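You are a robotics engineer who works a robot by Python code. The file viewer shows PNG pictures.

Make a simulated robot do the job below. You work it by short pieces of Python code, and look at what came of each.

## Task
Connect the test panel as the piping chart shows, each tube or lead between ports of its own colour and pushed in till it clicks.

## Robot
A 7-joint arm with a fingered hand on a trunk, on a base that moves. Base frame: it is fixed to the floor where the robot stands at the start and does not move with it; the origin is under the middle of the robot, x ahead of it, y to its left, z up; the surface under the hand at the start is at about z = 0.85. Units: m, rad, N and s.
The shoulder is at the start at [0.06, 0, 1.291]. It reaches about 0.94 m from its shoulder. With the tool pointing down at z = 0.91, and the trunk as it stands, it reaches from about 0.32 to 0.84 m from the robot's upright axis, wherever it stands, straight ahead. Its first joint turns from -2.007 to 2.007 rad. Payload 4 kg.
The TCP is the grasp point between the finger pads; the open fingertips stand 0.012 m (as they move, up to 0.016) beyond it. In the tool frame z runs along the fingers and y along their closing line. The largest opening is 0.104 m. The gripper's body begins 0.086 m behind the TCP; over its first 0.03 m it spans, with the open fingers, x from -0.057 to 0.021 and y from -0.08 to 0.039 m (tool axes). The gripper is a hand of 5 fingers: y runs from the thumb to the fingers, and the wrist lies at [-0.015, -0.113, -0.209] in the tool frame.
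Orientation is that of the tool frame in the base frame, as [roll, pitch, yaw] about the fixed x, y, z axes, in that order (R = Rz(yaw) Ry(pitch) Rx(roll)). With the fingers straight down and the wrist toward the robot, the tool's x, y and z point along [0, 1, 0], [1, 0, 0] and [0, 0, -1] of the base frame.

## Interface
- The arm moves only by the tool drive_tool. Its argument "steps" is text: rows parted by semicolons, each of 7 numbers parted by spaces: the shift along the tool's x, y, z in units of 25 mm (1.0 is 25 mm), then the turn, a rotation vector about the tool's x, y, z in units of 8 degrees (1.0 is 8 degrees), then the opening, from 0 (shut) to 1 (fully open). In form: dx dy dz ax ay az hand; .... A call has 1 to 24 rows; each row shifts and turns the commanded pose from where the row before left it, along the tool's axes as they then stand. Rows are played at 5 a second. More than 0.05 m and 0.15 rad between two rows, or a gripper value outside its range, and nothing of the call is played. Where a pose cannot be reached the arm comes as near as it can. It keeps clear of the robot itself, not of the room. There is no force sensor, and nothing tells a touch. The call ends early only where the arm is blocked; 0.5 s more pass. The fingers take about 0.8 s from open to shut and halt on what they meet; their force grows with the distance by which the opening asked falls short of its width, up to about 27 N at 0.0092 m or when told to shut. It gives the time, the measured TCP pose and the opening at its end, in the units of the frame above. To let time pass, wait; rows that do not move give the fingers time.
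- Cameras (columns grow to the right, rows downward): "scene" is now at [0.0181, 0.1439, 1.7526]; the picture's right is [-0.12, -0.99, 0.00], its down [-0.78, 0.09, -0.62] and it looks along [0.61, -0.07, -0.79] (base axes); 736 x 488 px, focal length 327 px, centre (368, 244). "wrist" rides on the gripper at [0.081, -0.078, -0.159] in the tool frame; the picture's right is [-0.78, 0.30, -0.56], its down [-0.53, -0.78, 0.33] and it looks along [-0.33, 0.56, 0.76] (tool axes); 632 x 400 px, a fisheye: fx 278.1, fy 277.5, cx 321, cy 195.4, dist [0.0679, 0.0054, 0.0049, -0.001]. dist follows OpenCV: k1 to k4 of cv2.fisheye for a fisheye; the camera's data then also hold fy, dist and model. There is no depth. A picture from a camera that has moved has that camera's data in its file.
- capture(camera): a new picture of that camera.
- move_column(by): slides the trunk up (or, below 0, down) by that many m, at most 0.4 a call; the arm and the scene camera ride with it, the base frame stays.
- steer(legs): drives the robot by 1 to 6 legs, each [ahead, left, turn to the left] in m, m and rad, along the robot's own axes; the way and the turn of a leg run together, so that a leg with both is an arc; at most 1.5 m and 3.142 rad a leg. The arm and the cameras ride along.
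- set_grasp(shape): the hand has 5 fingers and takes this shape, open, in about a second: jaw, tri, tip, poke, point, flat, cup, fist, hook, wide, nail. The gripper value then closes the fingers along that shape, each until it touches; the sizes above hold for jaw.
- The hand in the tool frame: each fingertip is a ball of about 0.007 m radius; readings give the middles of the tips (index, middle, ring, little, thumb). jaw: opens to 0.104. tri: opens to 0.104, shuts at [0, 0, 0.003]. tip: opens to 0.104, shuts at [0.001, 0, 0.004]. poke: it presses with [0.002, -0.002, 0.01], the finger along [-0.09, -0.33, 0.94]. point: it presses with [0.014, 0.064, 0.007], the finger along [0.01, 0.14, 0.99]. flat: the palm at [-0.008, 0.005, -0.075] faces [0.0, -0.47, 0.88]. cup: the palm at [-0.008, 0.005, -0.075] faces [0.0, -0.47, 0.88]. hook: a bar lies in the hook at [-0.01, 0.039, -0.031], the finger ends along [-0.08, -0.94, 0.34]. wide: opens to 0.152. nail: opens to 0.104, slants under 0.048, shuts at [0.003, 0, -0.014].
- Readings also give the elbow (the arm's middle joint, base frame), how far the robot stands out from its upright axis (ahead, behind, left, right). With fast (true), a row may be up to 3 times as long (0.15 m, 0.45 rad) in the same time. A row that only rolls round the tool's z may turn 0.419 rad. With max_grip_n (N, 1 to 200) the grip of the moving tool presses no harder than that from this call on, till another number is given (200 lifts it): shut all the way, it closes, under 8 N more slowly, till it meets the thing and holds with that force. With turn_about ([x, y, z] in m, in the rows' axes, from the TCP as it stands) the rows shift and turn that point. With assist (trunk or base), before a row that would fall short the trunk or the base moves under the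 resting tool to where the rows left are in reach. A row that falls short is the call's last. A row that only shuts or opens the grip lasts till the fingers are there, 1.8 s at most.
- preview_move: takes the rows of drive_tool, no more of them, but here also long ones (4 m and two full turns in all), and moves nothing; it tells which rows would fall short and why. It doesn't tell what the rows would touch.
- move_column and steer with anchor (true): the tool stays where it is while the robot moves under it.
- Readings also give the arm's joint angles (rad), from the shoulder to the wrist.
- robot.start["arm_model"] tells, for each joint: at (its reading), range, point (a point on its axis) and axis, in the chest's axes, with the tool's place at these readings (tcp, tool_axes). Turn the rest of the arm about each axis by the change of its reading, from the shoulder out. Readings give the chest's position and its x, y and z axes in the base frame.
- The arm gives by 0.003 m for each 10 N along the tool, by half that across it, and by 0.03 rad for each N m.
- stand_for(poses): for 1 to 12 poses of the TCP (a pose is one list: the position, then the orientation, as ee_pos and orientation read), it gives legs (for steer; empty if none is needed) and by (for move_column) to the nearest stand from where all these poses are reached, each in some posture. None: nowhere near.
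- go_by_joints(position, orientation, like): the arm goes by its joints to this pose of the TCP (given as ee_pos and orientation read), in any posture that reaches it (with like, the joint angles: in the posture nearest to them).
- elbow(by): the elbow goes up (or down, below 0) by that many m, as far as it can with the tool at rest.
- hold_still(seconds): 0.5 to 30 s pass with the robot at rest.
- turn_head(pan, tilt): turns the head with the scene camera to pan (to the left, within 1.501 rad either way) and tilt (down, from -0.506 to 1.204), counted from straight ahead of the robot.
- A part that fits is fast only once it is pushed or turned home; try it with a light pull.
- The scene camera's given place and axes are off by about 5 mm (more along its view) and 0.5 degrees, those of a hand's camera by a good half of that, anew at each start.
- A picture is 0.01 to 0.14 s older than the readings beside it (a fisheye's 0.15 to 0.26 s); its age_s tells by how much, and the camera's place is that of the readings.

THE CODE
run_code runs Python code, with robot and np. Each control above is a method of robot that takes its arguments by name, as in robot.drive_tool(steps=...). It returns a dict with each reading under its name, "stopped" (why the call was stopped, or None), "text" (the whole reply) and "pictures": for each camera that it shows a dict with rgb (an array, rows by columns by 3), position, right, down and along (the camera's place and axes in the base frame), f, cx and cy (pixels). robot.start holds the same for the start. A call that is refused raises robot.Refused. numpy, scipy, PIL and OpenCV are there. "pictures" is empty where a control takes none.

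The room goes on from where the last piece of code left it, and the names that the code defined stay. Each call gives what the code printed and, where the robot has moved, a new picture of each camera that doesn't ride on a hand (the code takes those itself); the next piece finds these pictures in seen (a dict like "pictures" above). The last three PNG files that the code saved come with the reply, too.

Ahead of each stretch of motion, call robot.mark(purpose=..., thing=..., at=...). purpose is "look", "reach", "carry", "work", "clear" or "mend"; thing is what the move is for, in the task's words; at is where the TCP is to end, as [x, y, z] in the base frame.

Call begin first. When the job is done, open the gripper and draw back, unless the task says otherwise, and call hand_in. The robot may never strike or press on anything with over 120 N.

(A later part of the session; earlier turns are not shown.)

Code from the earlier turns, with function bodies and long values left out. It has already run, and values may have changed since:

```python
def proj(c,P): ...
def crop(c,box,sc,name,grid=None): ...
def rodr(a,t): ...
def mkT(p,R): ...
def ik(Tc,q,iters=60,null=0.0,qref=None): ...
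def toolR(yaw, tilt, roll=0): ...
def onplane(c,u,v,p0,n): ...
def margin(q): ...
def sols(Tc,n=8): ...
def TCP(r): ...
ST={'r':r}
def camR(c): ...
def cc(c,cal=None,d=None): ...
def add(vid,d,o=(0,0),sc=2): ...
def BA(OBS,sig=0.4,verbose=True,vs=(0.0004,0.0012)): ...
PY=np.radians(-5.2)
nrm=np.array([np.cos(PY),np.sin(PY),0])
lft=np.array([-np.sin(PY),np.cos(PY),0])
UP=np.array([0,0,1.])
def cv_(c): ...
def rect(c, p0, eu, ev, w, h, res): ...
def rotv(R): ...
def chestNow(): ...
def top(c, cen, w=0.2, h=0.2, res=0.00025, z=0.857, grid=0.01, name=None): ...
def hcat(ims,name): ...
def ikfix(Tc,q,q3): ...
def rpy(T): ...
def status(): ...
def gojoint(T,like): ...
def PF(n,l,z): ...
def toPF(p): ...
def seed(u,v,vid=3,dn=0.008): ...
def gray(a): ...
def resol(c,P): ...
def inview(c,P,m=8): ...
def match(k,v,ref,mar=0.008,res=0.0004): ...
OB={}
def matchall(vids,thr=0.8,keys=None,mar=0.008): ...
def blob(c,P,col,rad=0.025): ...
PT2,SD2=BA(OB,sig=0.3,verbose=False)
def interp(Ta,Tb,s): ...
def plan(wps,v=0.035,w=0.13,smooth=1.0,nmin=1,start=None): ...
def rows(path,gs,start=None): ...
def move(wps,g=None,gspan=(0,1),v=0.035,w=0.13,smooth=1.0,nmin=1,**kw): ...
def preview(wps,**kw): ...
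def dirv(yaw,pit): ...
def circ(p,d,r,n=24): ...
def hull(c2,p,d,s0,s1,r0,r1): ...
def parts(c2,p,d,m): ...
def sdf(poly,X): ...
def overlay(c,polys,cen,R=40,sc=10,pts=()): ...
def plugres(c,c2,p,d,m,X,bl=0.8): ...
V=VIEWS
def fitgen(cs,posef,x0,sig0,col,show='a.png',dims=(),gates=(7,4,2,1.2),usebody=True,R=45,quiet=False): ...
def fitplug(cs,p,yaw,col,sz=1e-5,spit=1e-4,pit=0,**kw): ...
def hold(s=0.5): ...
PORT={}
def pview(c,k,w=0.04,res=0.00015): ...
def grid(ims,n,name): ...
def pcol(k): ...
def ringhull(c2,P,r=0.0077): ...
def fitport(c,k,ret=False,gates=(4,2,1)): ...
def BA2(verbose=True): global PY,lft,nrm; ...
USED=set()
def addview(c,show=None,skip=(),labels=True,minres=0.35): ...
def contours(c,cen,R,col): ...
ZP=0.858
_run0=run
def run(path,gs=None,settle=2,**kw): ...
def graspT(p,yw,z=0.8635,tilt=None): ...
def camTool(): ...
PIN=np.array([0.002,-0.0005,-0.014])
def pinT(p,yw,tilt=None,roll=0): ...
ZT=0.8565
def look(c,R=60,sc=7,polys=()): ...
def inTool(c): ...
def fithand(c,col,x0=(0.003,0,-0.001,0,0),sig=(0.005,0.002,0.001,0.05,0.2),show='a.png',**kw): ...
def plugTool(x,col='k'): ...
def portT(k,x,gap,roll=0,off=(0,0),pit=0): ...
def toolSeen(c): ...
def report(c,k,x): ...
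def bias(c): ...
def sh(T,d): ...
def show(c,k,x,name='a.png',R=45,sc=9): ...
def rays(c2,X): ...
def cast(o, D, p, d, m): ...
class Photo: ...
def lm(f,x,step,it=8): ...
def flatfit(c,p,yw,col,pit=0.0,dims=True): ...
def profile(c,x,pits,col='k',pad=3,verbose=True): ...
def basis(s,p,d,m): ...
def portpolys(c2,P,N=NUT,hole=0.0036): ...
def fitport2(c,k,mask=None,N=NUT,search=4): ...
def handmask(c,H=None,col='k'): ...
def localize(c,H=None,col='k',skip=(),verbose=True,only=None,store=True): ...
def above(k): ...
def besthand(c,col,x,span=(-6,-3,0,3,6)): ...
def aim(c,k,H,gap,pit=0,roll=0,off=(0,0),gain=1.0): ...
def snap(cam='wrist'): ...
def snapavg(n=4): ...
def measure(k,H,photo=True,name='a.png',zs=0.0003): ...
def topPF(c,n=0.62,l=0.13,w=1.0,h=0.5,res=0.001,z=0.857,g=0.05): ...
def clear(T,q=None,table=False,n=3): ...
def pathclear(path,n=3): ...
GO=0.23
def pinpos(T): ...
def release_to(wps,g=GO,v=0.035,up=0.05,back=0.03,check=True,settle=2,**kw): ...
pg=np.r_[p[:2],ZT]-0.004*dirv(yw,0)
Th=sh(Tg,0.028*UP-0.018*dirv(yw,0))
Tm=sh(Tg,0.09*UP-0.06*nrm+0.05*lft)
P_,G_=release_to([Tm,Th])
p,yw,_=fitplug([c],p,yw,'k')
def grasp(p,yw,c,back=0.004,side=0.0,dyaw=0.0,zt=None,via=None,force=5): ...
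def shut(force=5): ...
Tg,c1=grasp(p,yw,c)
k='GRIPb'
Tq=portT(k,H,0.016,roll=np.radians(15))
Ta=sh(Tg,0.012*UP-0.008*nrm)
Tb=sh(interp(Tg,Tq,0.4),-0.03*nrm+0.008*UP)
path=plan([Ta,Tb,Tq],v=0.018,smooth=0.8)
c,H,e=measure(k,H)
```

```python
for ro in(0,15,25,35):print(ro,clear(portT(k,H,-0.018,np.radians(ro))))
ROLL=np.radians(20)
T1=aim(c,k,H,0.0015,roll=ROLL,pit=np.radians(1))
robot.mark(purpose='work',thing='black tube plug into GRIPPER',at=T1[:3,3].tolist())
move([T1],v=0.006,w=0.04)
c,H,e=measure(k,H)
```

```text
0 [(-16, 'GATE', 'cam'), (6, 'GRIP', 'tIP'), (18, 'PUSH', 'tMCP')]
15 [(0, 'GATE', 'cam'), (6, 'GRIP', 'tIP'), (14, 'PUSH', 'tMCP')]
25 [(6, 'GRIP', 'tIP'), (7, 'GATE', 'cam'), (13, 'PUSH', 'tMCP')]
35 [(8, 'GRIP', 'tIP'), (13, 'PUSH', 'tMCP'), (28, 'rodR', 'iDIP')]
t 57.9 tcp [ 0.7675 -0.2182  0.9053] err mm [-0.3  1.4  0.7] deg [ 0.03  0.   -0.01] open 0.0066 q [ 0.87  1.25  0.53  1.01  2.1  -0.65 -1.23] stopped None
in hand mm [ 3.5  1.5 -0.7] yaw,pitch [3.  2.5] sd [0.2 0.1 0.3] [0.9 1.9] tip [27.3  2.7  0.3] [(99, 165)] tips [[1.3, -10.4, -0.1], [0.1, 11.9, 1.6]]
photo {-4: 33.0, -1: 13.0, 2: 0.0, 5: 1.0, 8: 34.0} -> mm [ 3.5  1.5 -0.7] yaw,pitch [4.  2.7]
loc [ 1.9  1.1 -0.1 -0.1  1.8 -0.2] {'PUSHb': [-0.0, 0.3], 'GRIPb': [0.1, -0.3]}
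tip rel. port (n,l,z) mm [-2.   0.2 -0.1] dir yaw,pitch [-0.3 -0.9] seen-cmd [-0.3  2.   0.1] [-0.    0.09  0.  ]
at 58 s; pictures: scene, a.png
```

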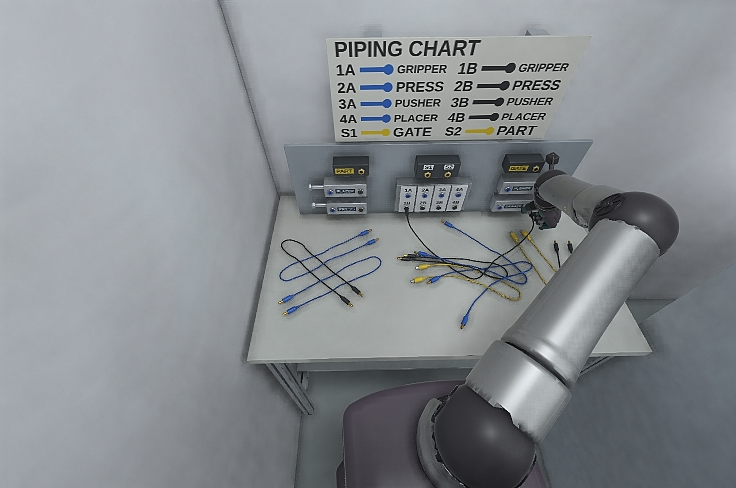

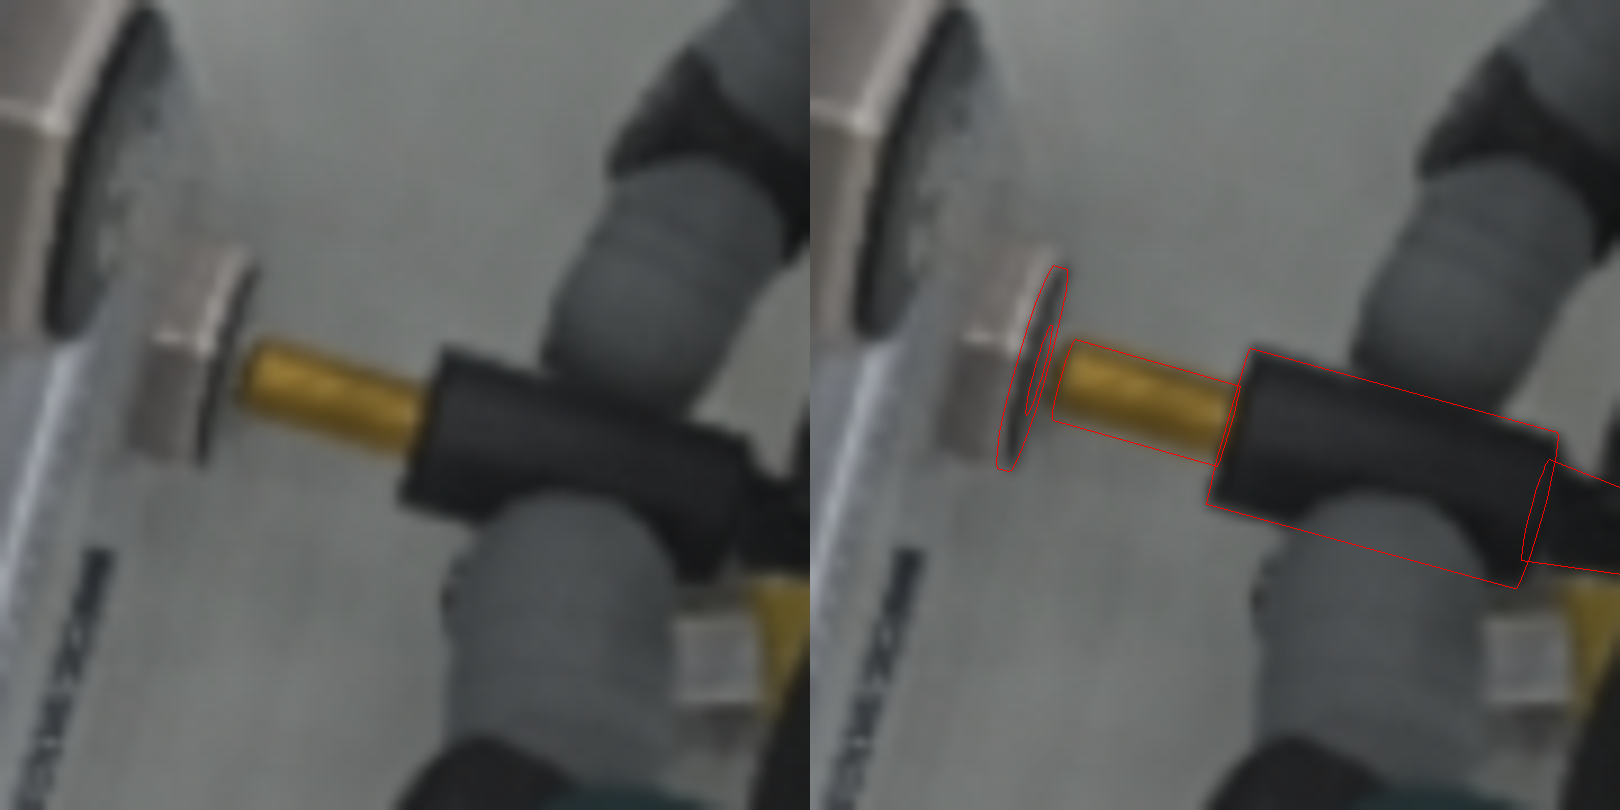

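```python
move([sh(ST['cmd'],0.0055*nrm)],v=0.002)
c,H2,e=measure(k,H,photo=False)
```

```text
t 59.7 tcp [ 0.7732 -0.221   0.9051] err mm [-0.1 -0.9  0.5] deg [ 0.03  0.   -0.01] open 0.0066 q [ 0.87  1.26  0.53  0.98  2.11 -0.66 -1.24] stopped None
in hand mm [ 2.7  1.5 -0.7] yaw,pitch [4.1 2.2] sd [0.1 0.2 0.3] [0.6 1.1] tip [26.6  3.2  0.2] [(67, 148)] tips [[2.9, -9.8, -0.2], [-1.2, 12.0, 1.5]]
loc [ 1.3  0.6  0.  -0.5  2.2 -0.1] {'PUSHb': [-0.0, 0.3], 'GRIPb': [0.1, -0.2]}
tip rel. port (n,l,z) mm [ 2.3 -0.2 -0.5] dir yaw,pitch [-0.1 -1.4] seen-cmd [-0.9  1.5 -0.1] [0.1  0.07 0.02]
at 60 s; pictures: scene, a.png
```

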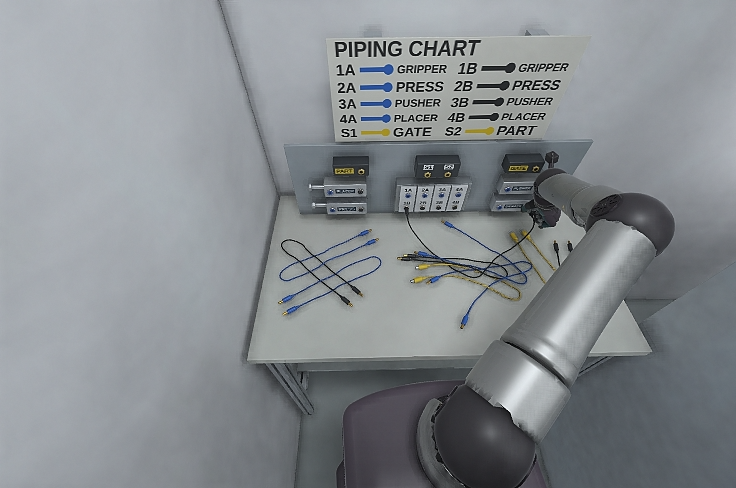

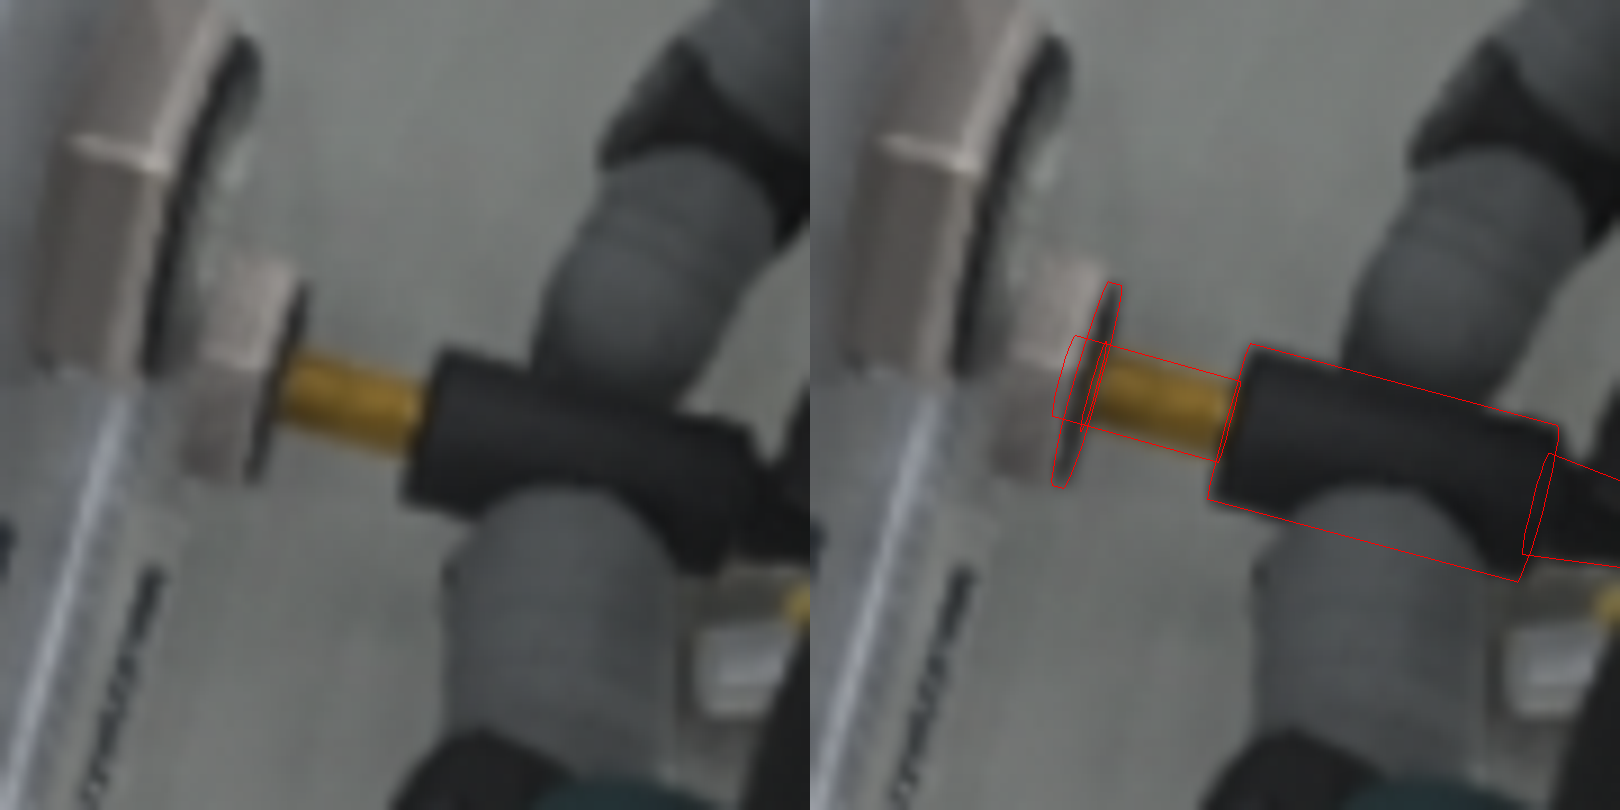

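```python
def rollabout(T,k,a):
    R=rodr(nrm,a);return mkT(PORT[k]+R@(T[:3,3]-PORT[k]),R@T[:3,:3])
T1=sh(rollabout(ST['cmd'],k,np.radians(4)),0.017*nrm+0.0005*UP)
run([ST['cmd']]*2+plan([T1],v=0.003),max_grip_n=200)
c,H2,e=measure(k,H2,photo=False)
```

```text
t 62.0 tcp [ 0.7857 -0.2198  0.904 ] err mm [-4.6  0.9 -1.2] deg [-0.05 -0.01 -0.17] open 0.0046 q [ 0.87  1.32  0.61  0.87  2.17 -0.74 -1.35] stopped None
in hand mm [ 3.6  0.9 -0.7] yaw,pitch [5.  2.2] sd [0.1 0.2 0.3] [0.8 1. ] tip [27.4  3.   0.2] [(0, 136)] tips [[1.0, -9.1, -0.8], [-2.2, 12.0, 1.5]]
loc [-1.2 -0.1  0.5 -1.8 -0.8 -0.6] {'PUSHb': [-0.1, 0.0]}
tip rel. port (n,l,z) mm [16.8 -0.5 -0.7] dir yaw,pitch [ 0.7 -0.8] seen-cmd [-4.1  1.5 -0.6] [-0.08 -0.1  -0.21]
at 62 s; pictures: scene, a.png
```

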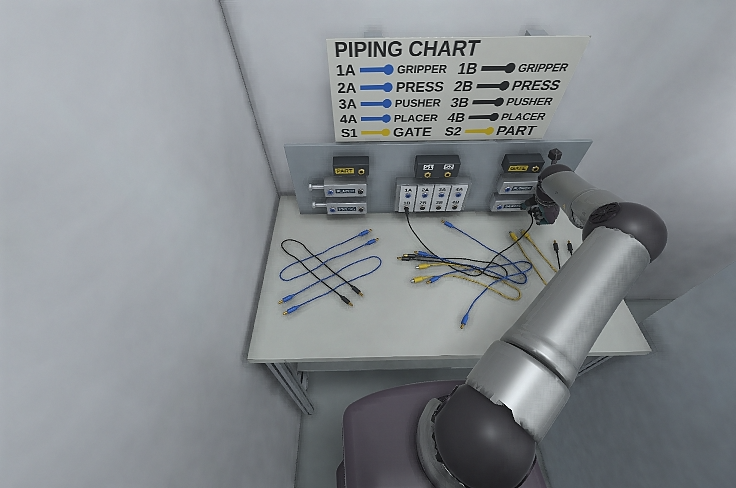

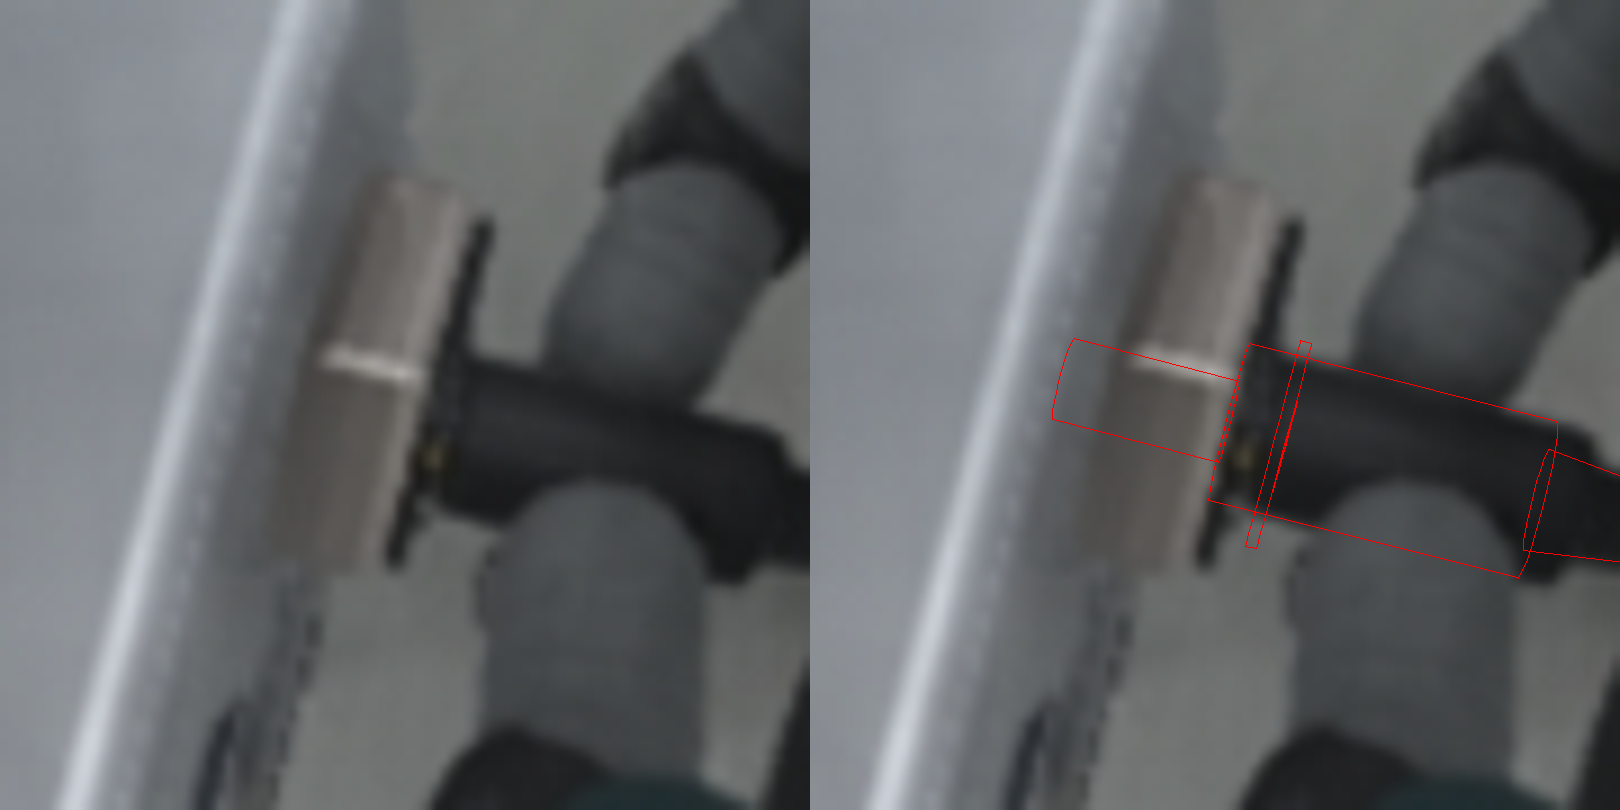

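```python
c0=c
move([sh(ST['cmd'],0.003*nrm)],v=0.002)
c=snapavg()
def pic(c,R=40,sc=10,off=0.012): 
    return overlay(c,[],proj(cv_(inTool(c)),np.array([off,0.002,0])),R,sc)
hcat([pic(c0),pic(c)],'a.png')
```

```text
t 62.9 tcp [ 0.7869 -0.2206  0.9056] err mm [-6.4  0.4  0.4] deg [-0.01  0.1   0.05] open 0.0045 q [ 0.87  1.34  0.62  0.85  2.17 -0.75 -1.37] stopped None
at 63 s; pictures: scene, a.png
```

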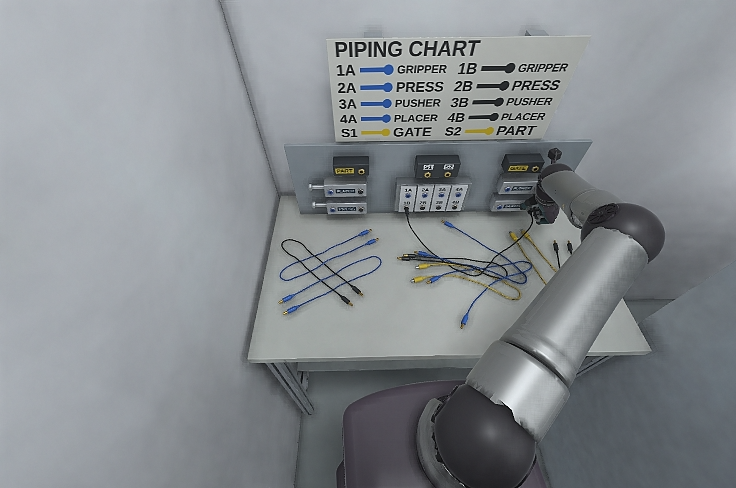

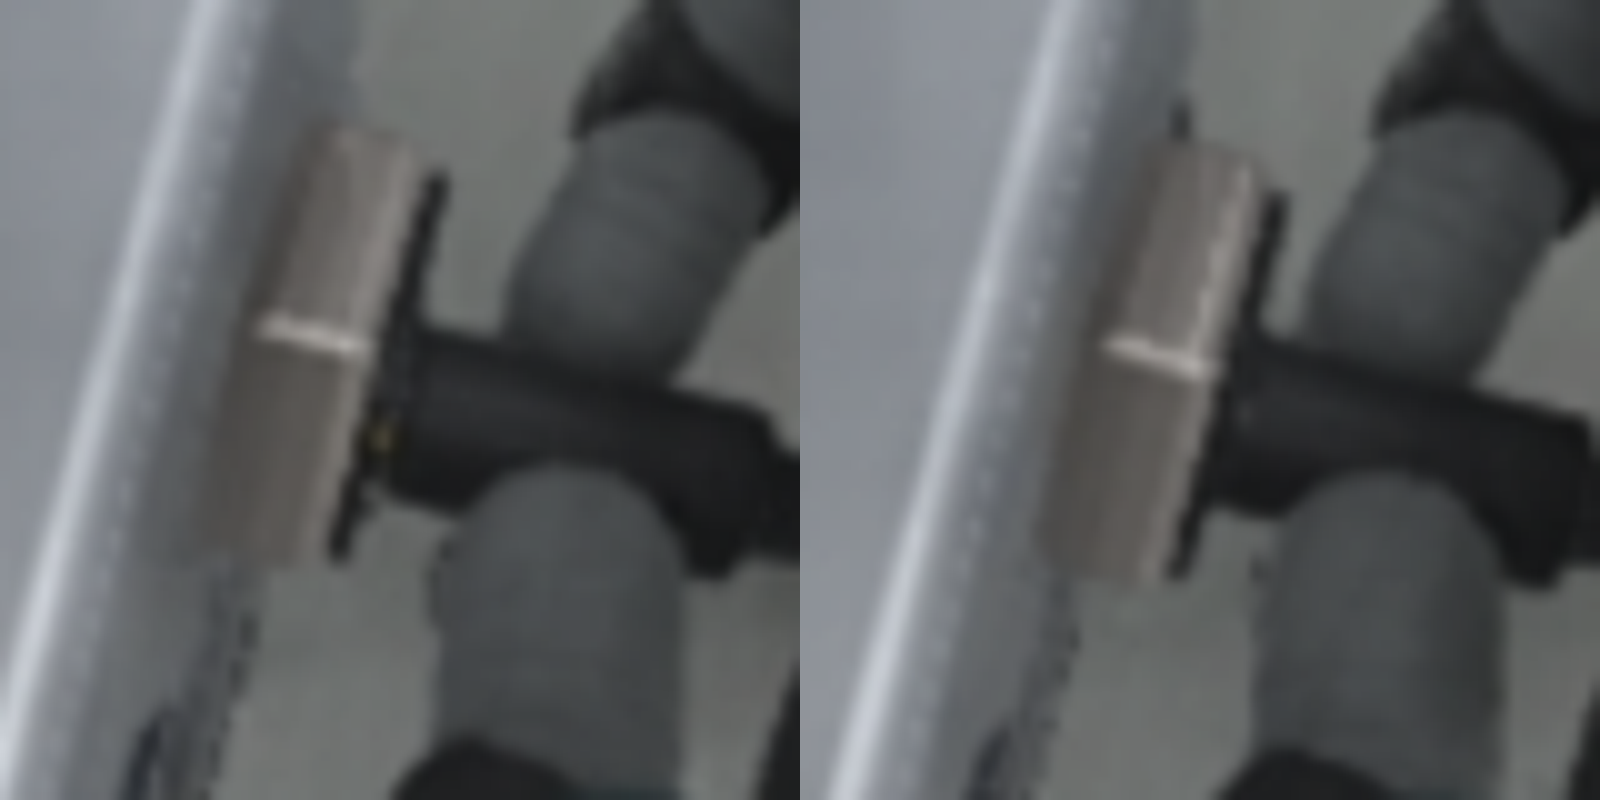

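```python
c0=c
move([sh(ST['cmd'],-0.0115*nrm)],v=0.004)
c=snapavg();hcat([pic(c0),pic(c)],'a.png')
```

```text
t 64.4 tcp [ 0.7843 -0.2196  0.9038] err mm [ 2.5  0.4 -1.4] deg [ 0.15 -0.08  0.37] open 0.0035 q [ 0.89  1.32  0.62  0.89  2.17 -0.73 -1.36] stopped None
at 64 s; pictures: scene, a.png
```

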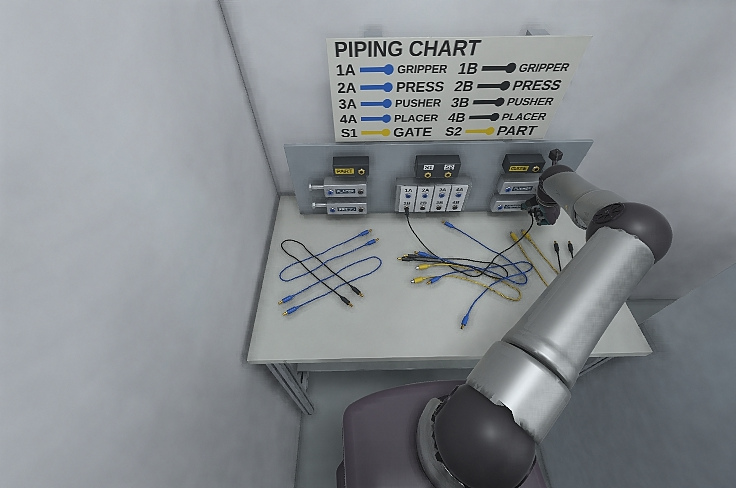

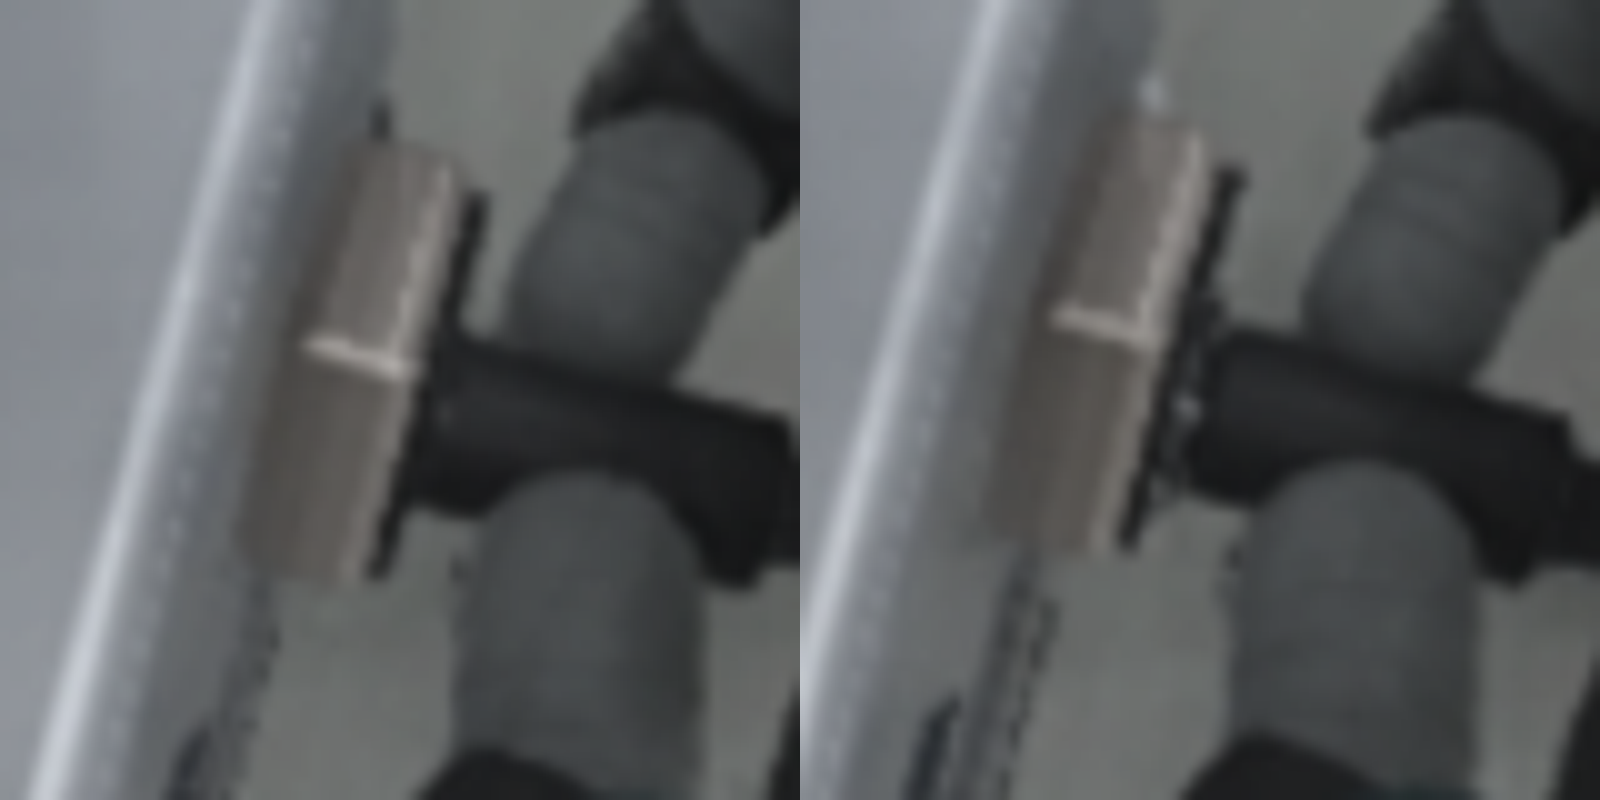

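```python
c0=c
move([sh(ST['cmd'],-0.003*nrm)],v=0.002)
c=snapavg();hcat([pic(c0),pic(c)],'a.png')
```

```text
t 65.4 tcp [ 0.7837 -0.2185  0.905 ] err mm [ 4.9  1.2 -0.2] deg [ 0.15 -0.08  0.37] open 0.0027 q [ 0.89  1.31  0.62  0.9   2.17 -0.72 -1.35] stopped None
at 65 s; pictures: scene, a.png
```

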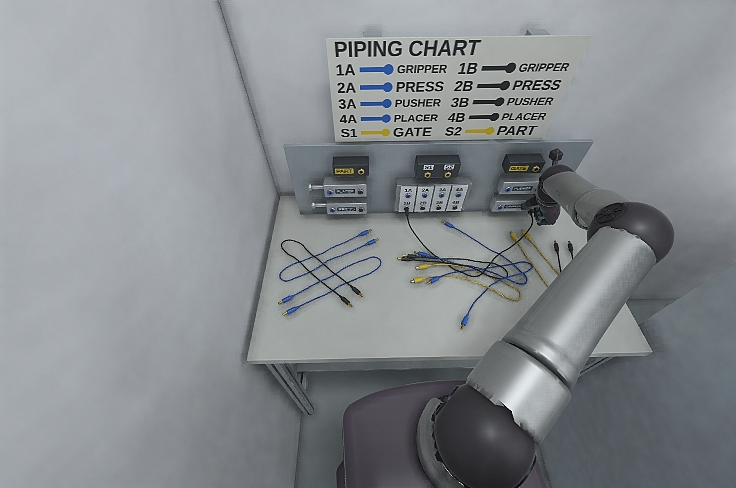

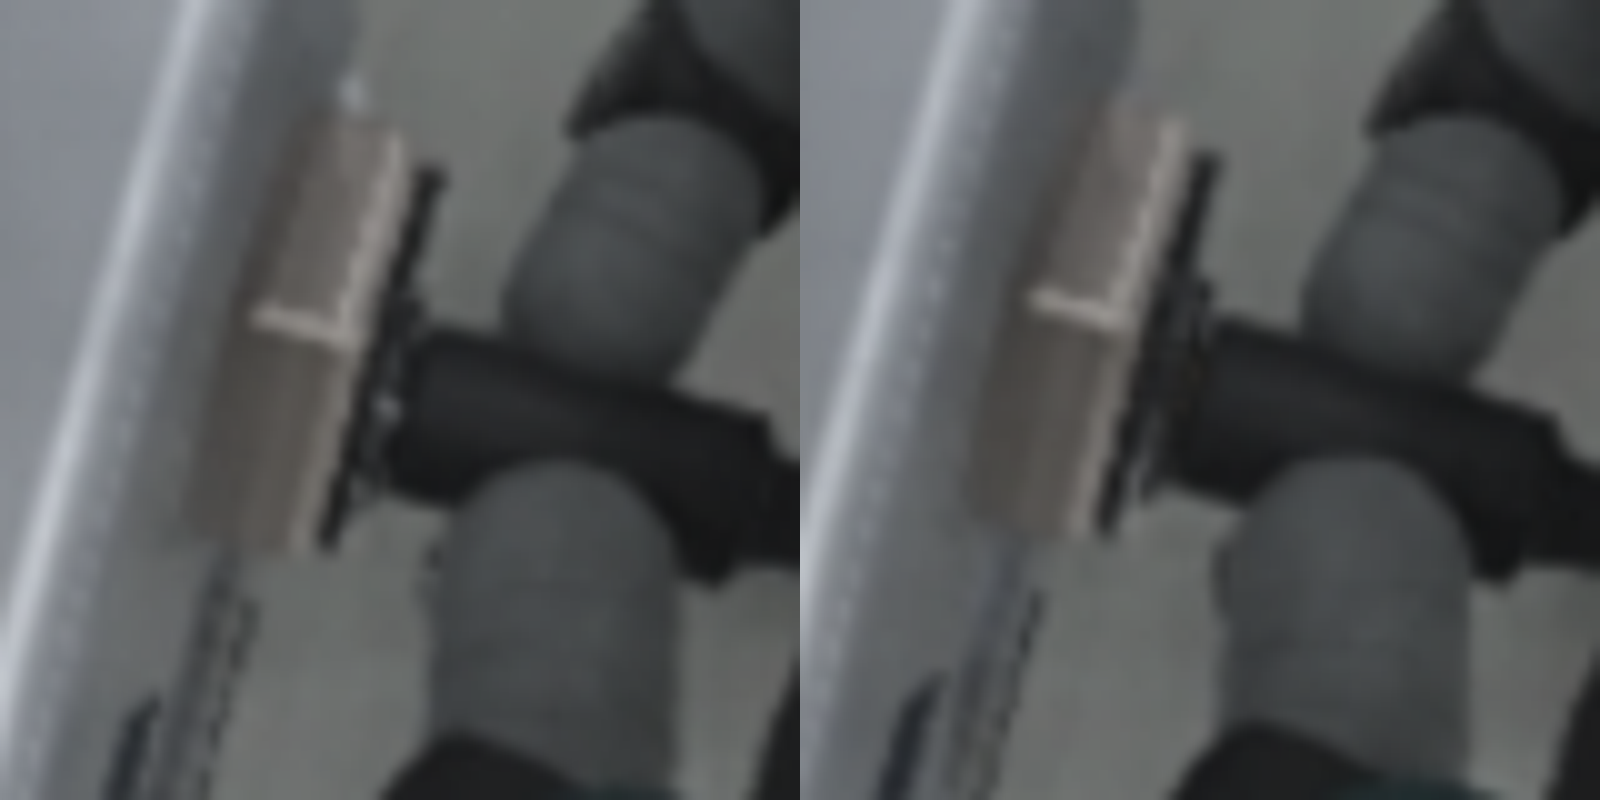

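```python
USED.add('GRIPb')
def scene(n=4):
    c=snap('scene');a=[c['rgb'].astype(np.float32)]+[robot.capture(camera='scene')['pictures']['scene']['rgb'].astype(np.float32) for i in range(n-1)]
    c['rgb']=np.clip(np.mean(a,0)+.5,0,255).astype(np.uint8);return c
sc_=scene();topPF(sc_,n=0.63,l=0.14,w=1.02,h=0.54,res=0.00065).save('a.png')
crop(c,(0,0,632,400),2,'b.png')
```

```text
at 65 s; pictures: a.png, b.png
```

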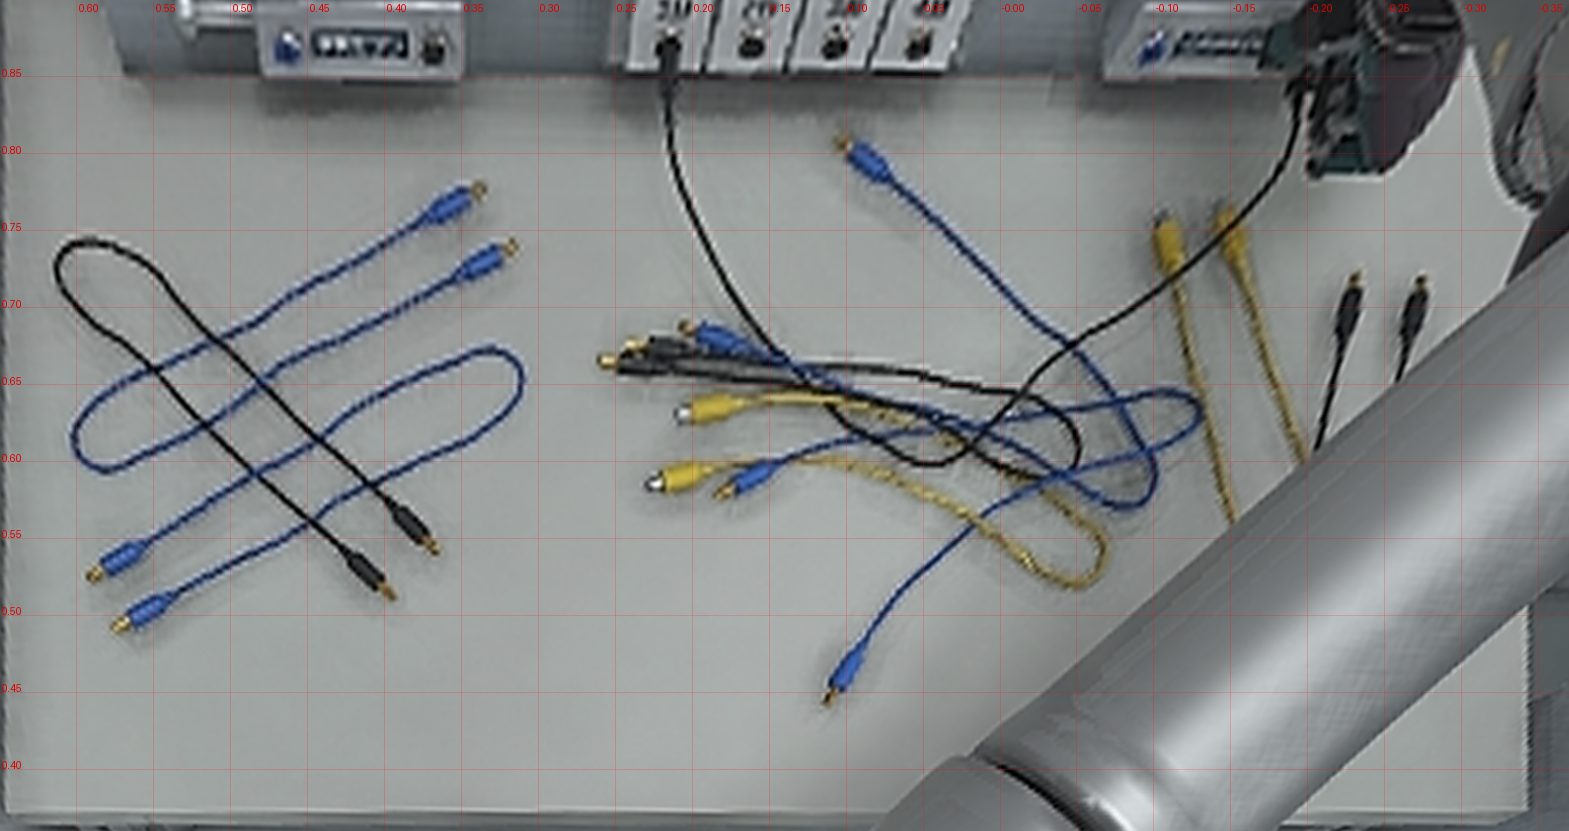

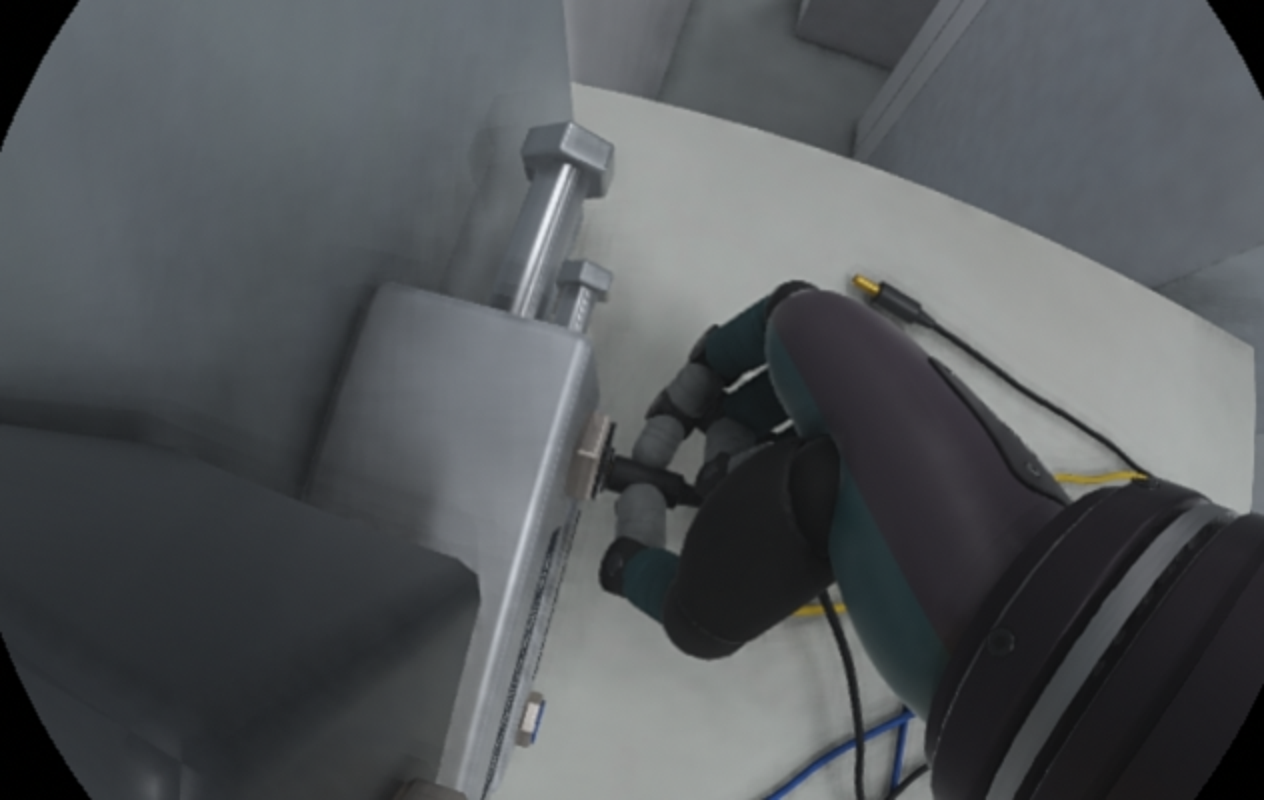

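```python
p,yw,_=fitplug([V[19]],PF(0.794,0.086,ZP),PY+np.radians(48),'b');print(toPF(p),np.degrees(yw-PY))
for dy in(0,-8,-15):
    Tg=pinT(np.r_[p[:2],ZT]-0.004*dirv(yw,0),yw+np.radians(dy));print(dy,clear(Tg),clear(sh(Tg,0.014*UP)),clear(sh(Tg,0.028*UP-0.02*nrm)))
```

```text
plug [0.7993 0.0167 0.858 ] yaw 47.0 pitch -0.0 sd mm [0.23 0.25 0.01] deg [0.6 0. ] [(53, 77)]
[0.7948 0.0862 0.858 ] 52.01481775365346
0 [(-1, 'valve', 'iMCP'), (0, 'vbase', 'iMCP'), (39, 'board', 'iPIP')] [(-5, 'vbase', 'iPIP'), (-1, 'valve', 'iPIP'), (39, 'board', 'iPIP')] [(0, 'valve', 'iPIP'), (8, 'vbase', 'iPIP'), (59, 'board', 'iPIP')]
-8 [(4, 'valve', 'iMCP'), (6, 'vbase', 'iMCP'), (44, 'board', 'iPIP')] [(-5, 'vbase', 'iPIP'), (2, 'valve', 'iPIP'), (44, 'board', 'iPIP')] [(8, 'valve', 'iPIP'), (13, 'vbase', 'iPIP'), (64, 'board', 'iPIP')]
-15 [(9, 'valve', 'iMCP'), (10, 'vbase', 'iPIP'), (50, 'board', 'iPIP')] [(-1, 'vbase', 'iPIP'), (5, 'valve', 'iPIP'), (50, 'board', 'iPIP')] [(14, 'valve', 'iPIP'), (19, 'vbase', 'iPIP'), (70, 'board', 'iPIP')]
at 65 s; pictures: a.png
```

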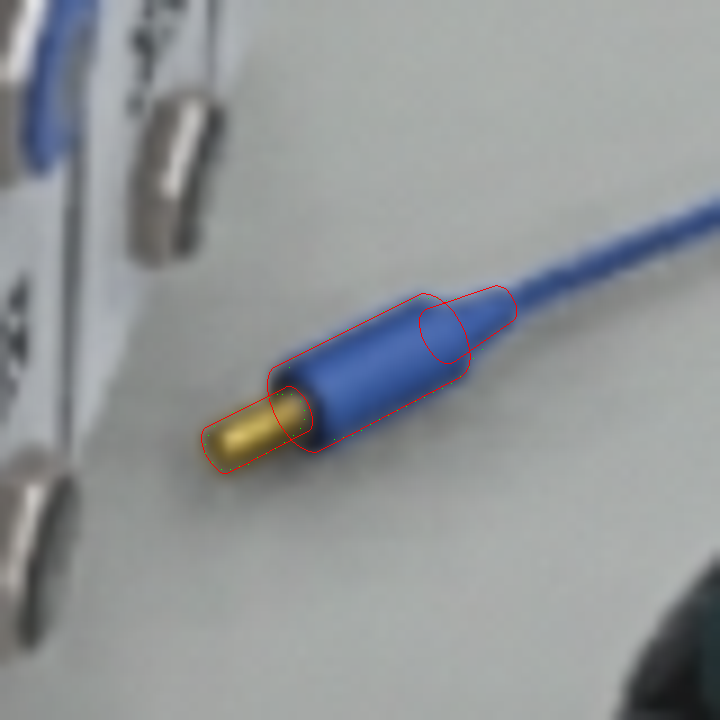

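```python
def letgo(wps,thing,nxt,at,unload=0.004,**kw):
    # ease the pull, open, draw back and go on
    T0_=sh(ST['cmd'],unload*nrm);ST_cmd=ST['cmd']
    Ta=sh(T0_,-0.012*nrm+0.013*UP);Tb=sh(T0_,-kw.pop('back',0.035)*nrm+kw.pop('up',0.04)*UP)
    g=kw.pop('g',GO);p=plan([Ta,Tb]+wps,smooth=0.8,start=T0_,**kw);print('clear',pathclear(p),len(p))
    robot.mark(purpose='clear',thing=thing,at=Tb[:3,3].tolist())
    _run0([T0_,T0_],[0.1,0.2])
    robot.mark(purpose='reach',thing=nxt,at=list(map(float,at)))
    return run(p,[g]*len(p))
dy=np.radians(-15)
Tg=pinT(np.r_[p[:2],ZT]-0.004*dirv(yw,0),yw+dy);Th=sh(Tg,0.024*UP-0.04*dirv(yw,0));Tm=sh(Th,0.05*UP-0.02*nrm-0.03*lft)
print(clear(Th),clear(sh(Tg,0.006*UP-0.015*dirv(yw,0))));print(preview([sh(ST['cmd'],0.04*UP-0.035*nrm),Tm,Th,Tg]))
letgo([Tm,Th],'black tube plug in GRIPPER','blue tube plug',Tg[:3,3])
c=snap();localize(c);crop(c,(0,0,632,400),2,'b.png')
p,yw,_=fitplug([c],p,yw,'b');print(toPF(p),np.degrees(yw-PY))
```

```text
[(32, 'valve', 'iDIP'), (34, 'vbase', 'iDIP'), (49, 'GRIP', 'iPIP')] [(15, 'vbase', 'iPIP'), (20, 'valve', 'iPIP'), (59, 'board', 'iPIP')]
every row is in reach
fingertips at the last pose, as now bent (base frame): [[0.803, 0.007, 0.856], [0.769, 0.0, 0.89], [0.753, -0.009, 0.887], [0.741, -0.014, 0.886], [0.791, 0.023, 0.858]]
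clear [(19, 'plugGRIPb', 'iDIP', 0), (21, 'GATE', 'cam', 0), (25, 'GRIP', 'tIP', 0)] 11
t 66.8 tcp [ 0.7836 -0.2185  0.9046] err mm [ 0.8  1.6 -0.6] deg [-0.1   0.01  0.15] open 0.0225 q [ 0.88  1.32  0.62  0.89  2.17 -0.73 -1.35] stopped None
t 69.9 tcp [ 0.7743 -0.0112  0.8679] err mm [0.3 1.9 0.5] deg [0.03 0.19 0.25] open 0.0232 q [ 0.84  1.22  0.62  1.59  0.6  -0.5  -0.32] stopped None
loc [-2.8 -0.8 -0.1 -1.   3.1  6.3] {'2B': [0.7, -0.6], '3A': [-0.2, -0.5], '3B': [0.1, -0.0], '4A': [-0.7, 0.2], '4B': [-0.4, 0.5], 'PUSHa': [0.3, 0.1], 'GRIPa': [0.6, 0.2]}
plug [0.7989 0.0176 0.858 ] yaw 46.8 pitch 0.0 sd mm [0.08 0.08 0.01] deg [0.2 0. ] [(80, 188)]
[0.7943 0.087  0.858 ] 51.775518902620384
at 70 s; pictures: scene, b.png, a.png
```

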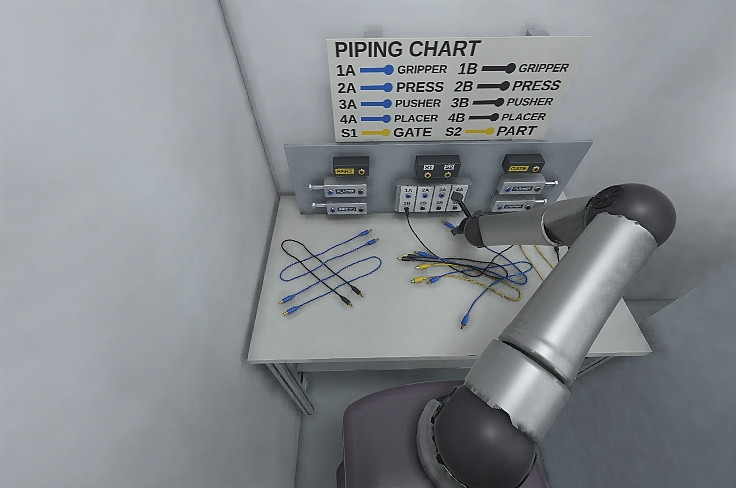

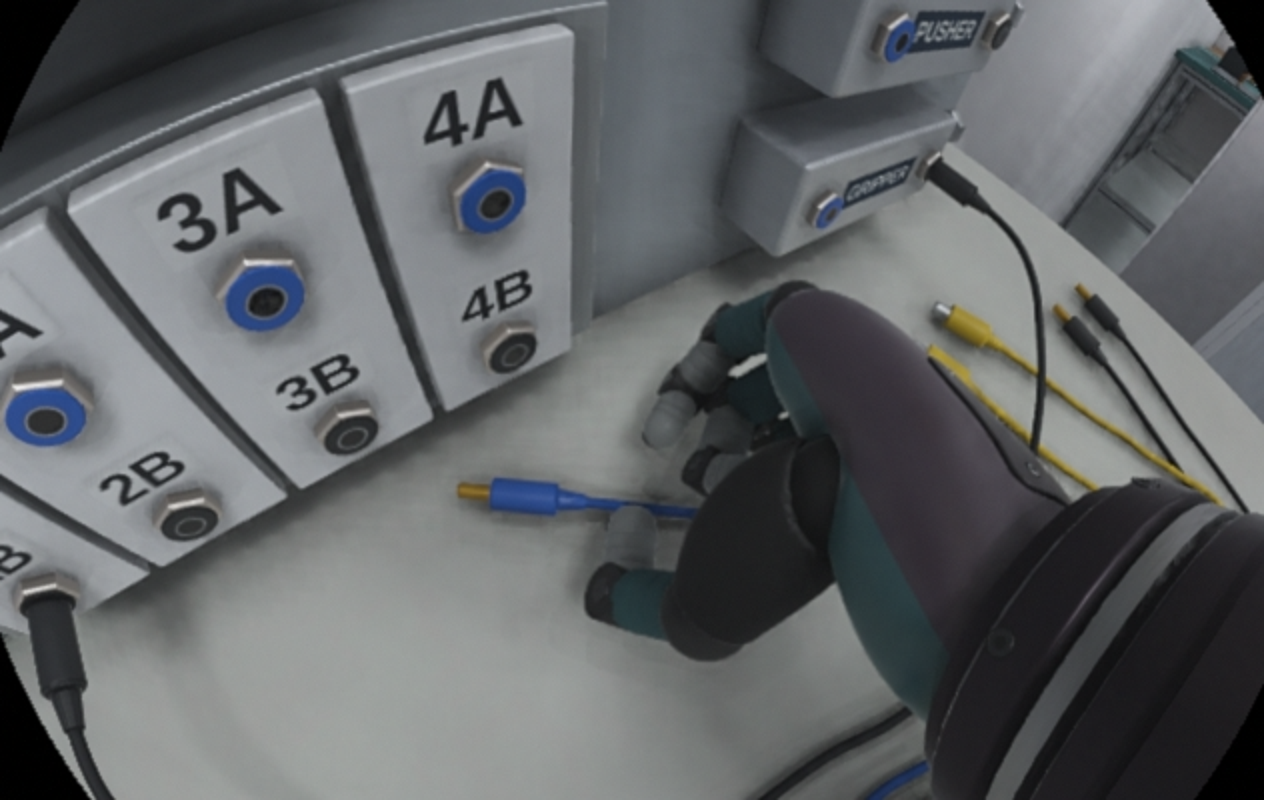

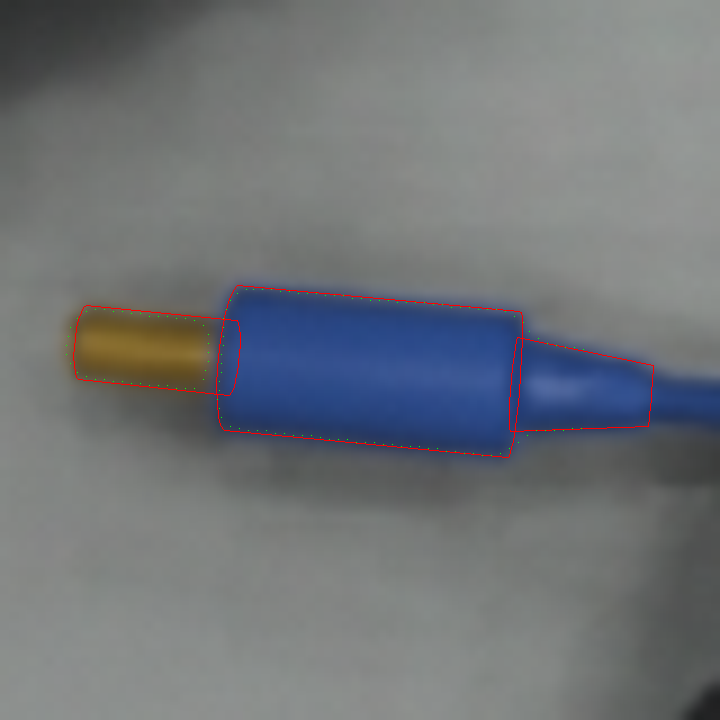

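```python
def addob(c):
    for k_,u,_,cost in c['ob']:OB.setdefault(k_,{})[c['id']]=u
addob(c)
for c_ in V:
    if c_.get('ob') and c_['id'] in (22,) : addob(c_)
print([(c_['id'],[o[0] for o in c_['ob']]) for c_ in V if c_.get('ob')])
matchall([c['id']],0.85,mar=0.004)
BA2();print({k:PT2[k] for k in PT2 if k[0]=='p'})
p,yw,_=fitplug([c,V[19]],p,yw,'b',sz=0.005,spit=0.1,show=None)
```

```text
[(20, ['1A', '1B']), (22, ['1A', '1B']), (23, ['1A', '1B']), (24, ['1A', '1B']), (25, ['1A', '1B']), (32, ['PUSHb', 'GRIPb']), (33, ['PUSHb', 'GRIPb']), (34, ['PUSHb', 'GRIPb']), (35, ['PUSHb']), (40, ['2B', '3A', '3B', '4A', '4B', 'PUSHa', 'GRIPa'])]
wrist [-0.0003  0.0007  0.0023 -0.0048  0.0071  0.0038] [0.0007 0.0008 0.0012 0.0013 0.0014 0.0016] yaw -5.0683411290286315
 view 9 5 rms 0.12 [ 0.5  0.3 -0.4 -0.1  0.7 -0.2]
 view 10 2 rms 0.26 [-0.7 -1.3 -0.8  2.8 -1.6  1.2]
 view 15 6 rms 0.10 [ 0.5 -0.1  0.8 -0.7  0.7  0.2]
 view 19 8 rms 0.12 [-0.1  0.7  0.2 -1.3  0.8  0.4]
 view 22 2 rms 0.13 [ 0.8  0.5  0.  -1.1  1.  -0. ]
 view 40 9 rms 0.16 [-0.9 -0.8 -0.3 -0.3  0.1  4.2]
{'1A': [0.8098, 0.2264, 0.9714], '1B': [0.8099, 0.2264, 0.9181], '4B': [0.8097, 0.0763, 0.9181], 'S1': [0.8096, 0.1794, 1.0509], 'GRIPa': [0.8098, -0.0646, 0.916], 'GRIPb': [0.8097, -0.152, 0.916], 'PUSHb': [0.8098, -0.1519, 0.9907], 'PRESa': [0.8097, 0.4547, 0.916], 'GATE': [0.8096, -0.1161, 1.0656], 'PART': [0.8096, 0.3624, 1.0656]}
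{'py2a': array([ 0.7255, -0.1732,  0.8584]), 'pb2a': array([ 0.7417, -0.0294,  0.8574]), 'pk2a': array([ 0.7298, -0.0843,  0.8557]), 'py2b': array([ 0.7317, -0.2148,  0.8574]), 'py1a': array([0.5903, 0.0537, 0.8601]), 'py1b': array([0.5562, 0.0686, 0.8584]), 'pb1a': array([0.4915, 0.0298, 0.8582]), 'pb1b': array([0.4559, 0.0162, 0.8592]), 'pLb1b': array([0.7546, 0.2728, 0.8573]), 'pk3b': array([ 0.6687, -0.3281,  0.8564])}
plug [0.7986 0.0166 0.8587] yaw 46.9 pitch 0.4 sd mm [0.18 0.1  0.36] deg [0.6 1.3] [(80, 190), (49, 83)]
at 70 s; pictures: none, as the robot has not moved
```

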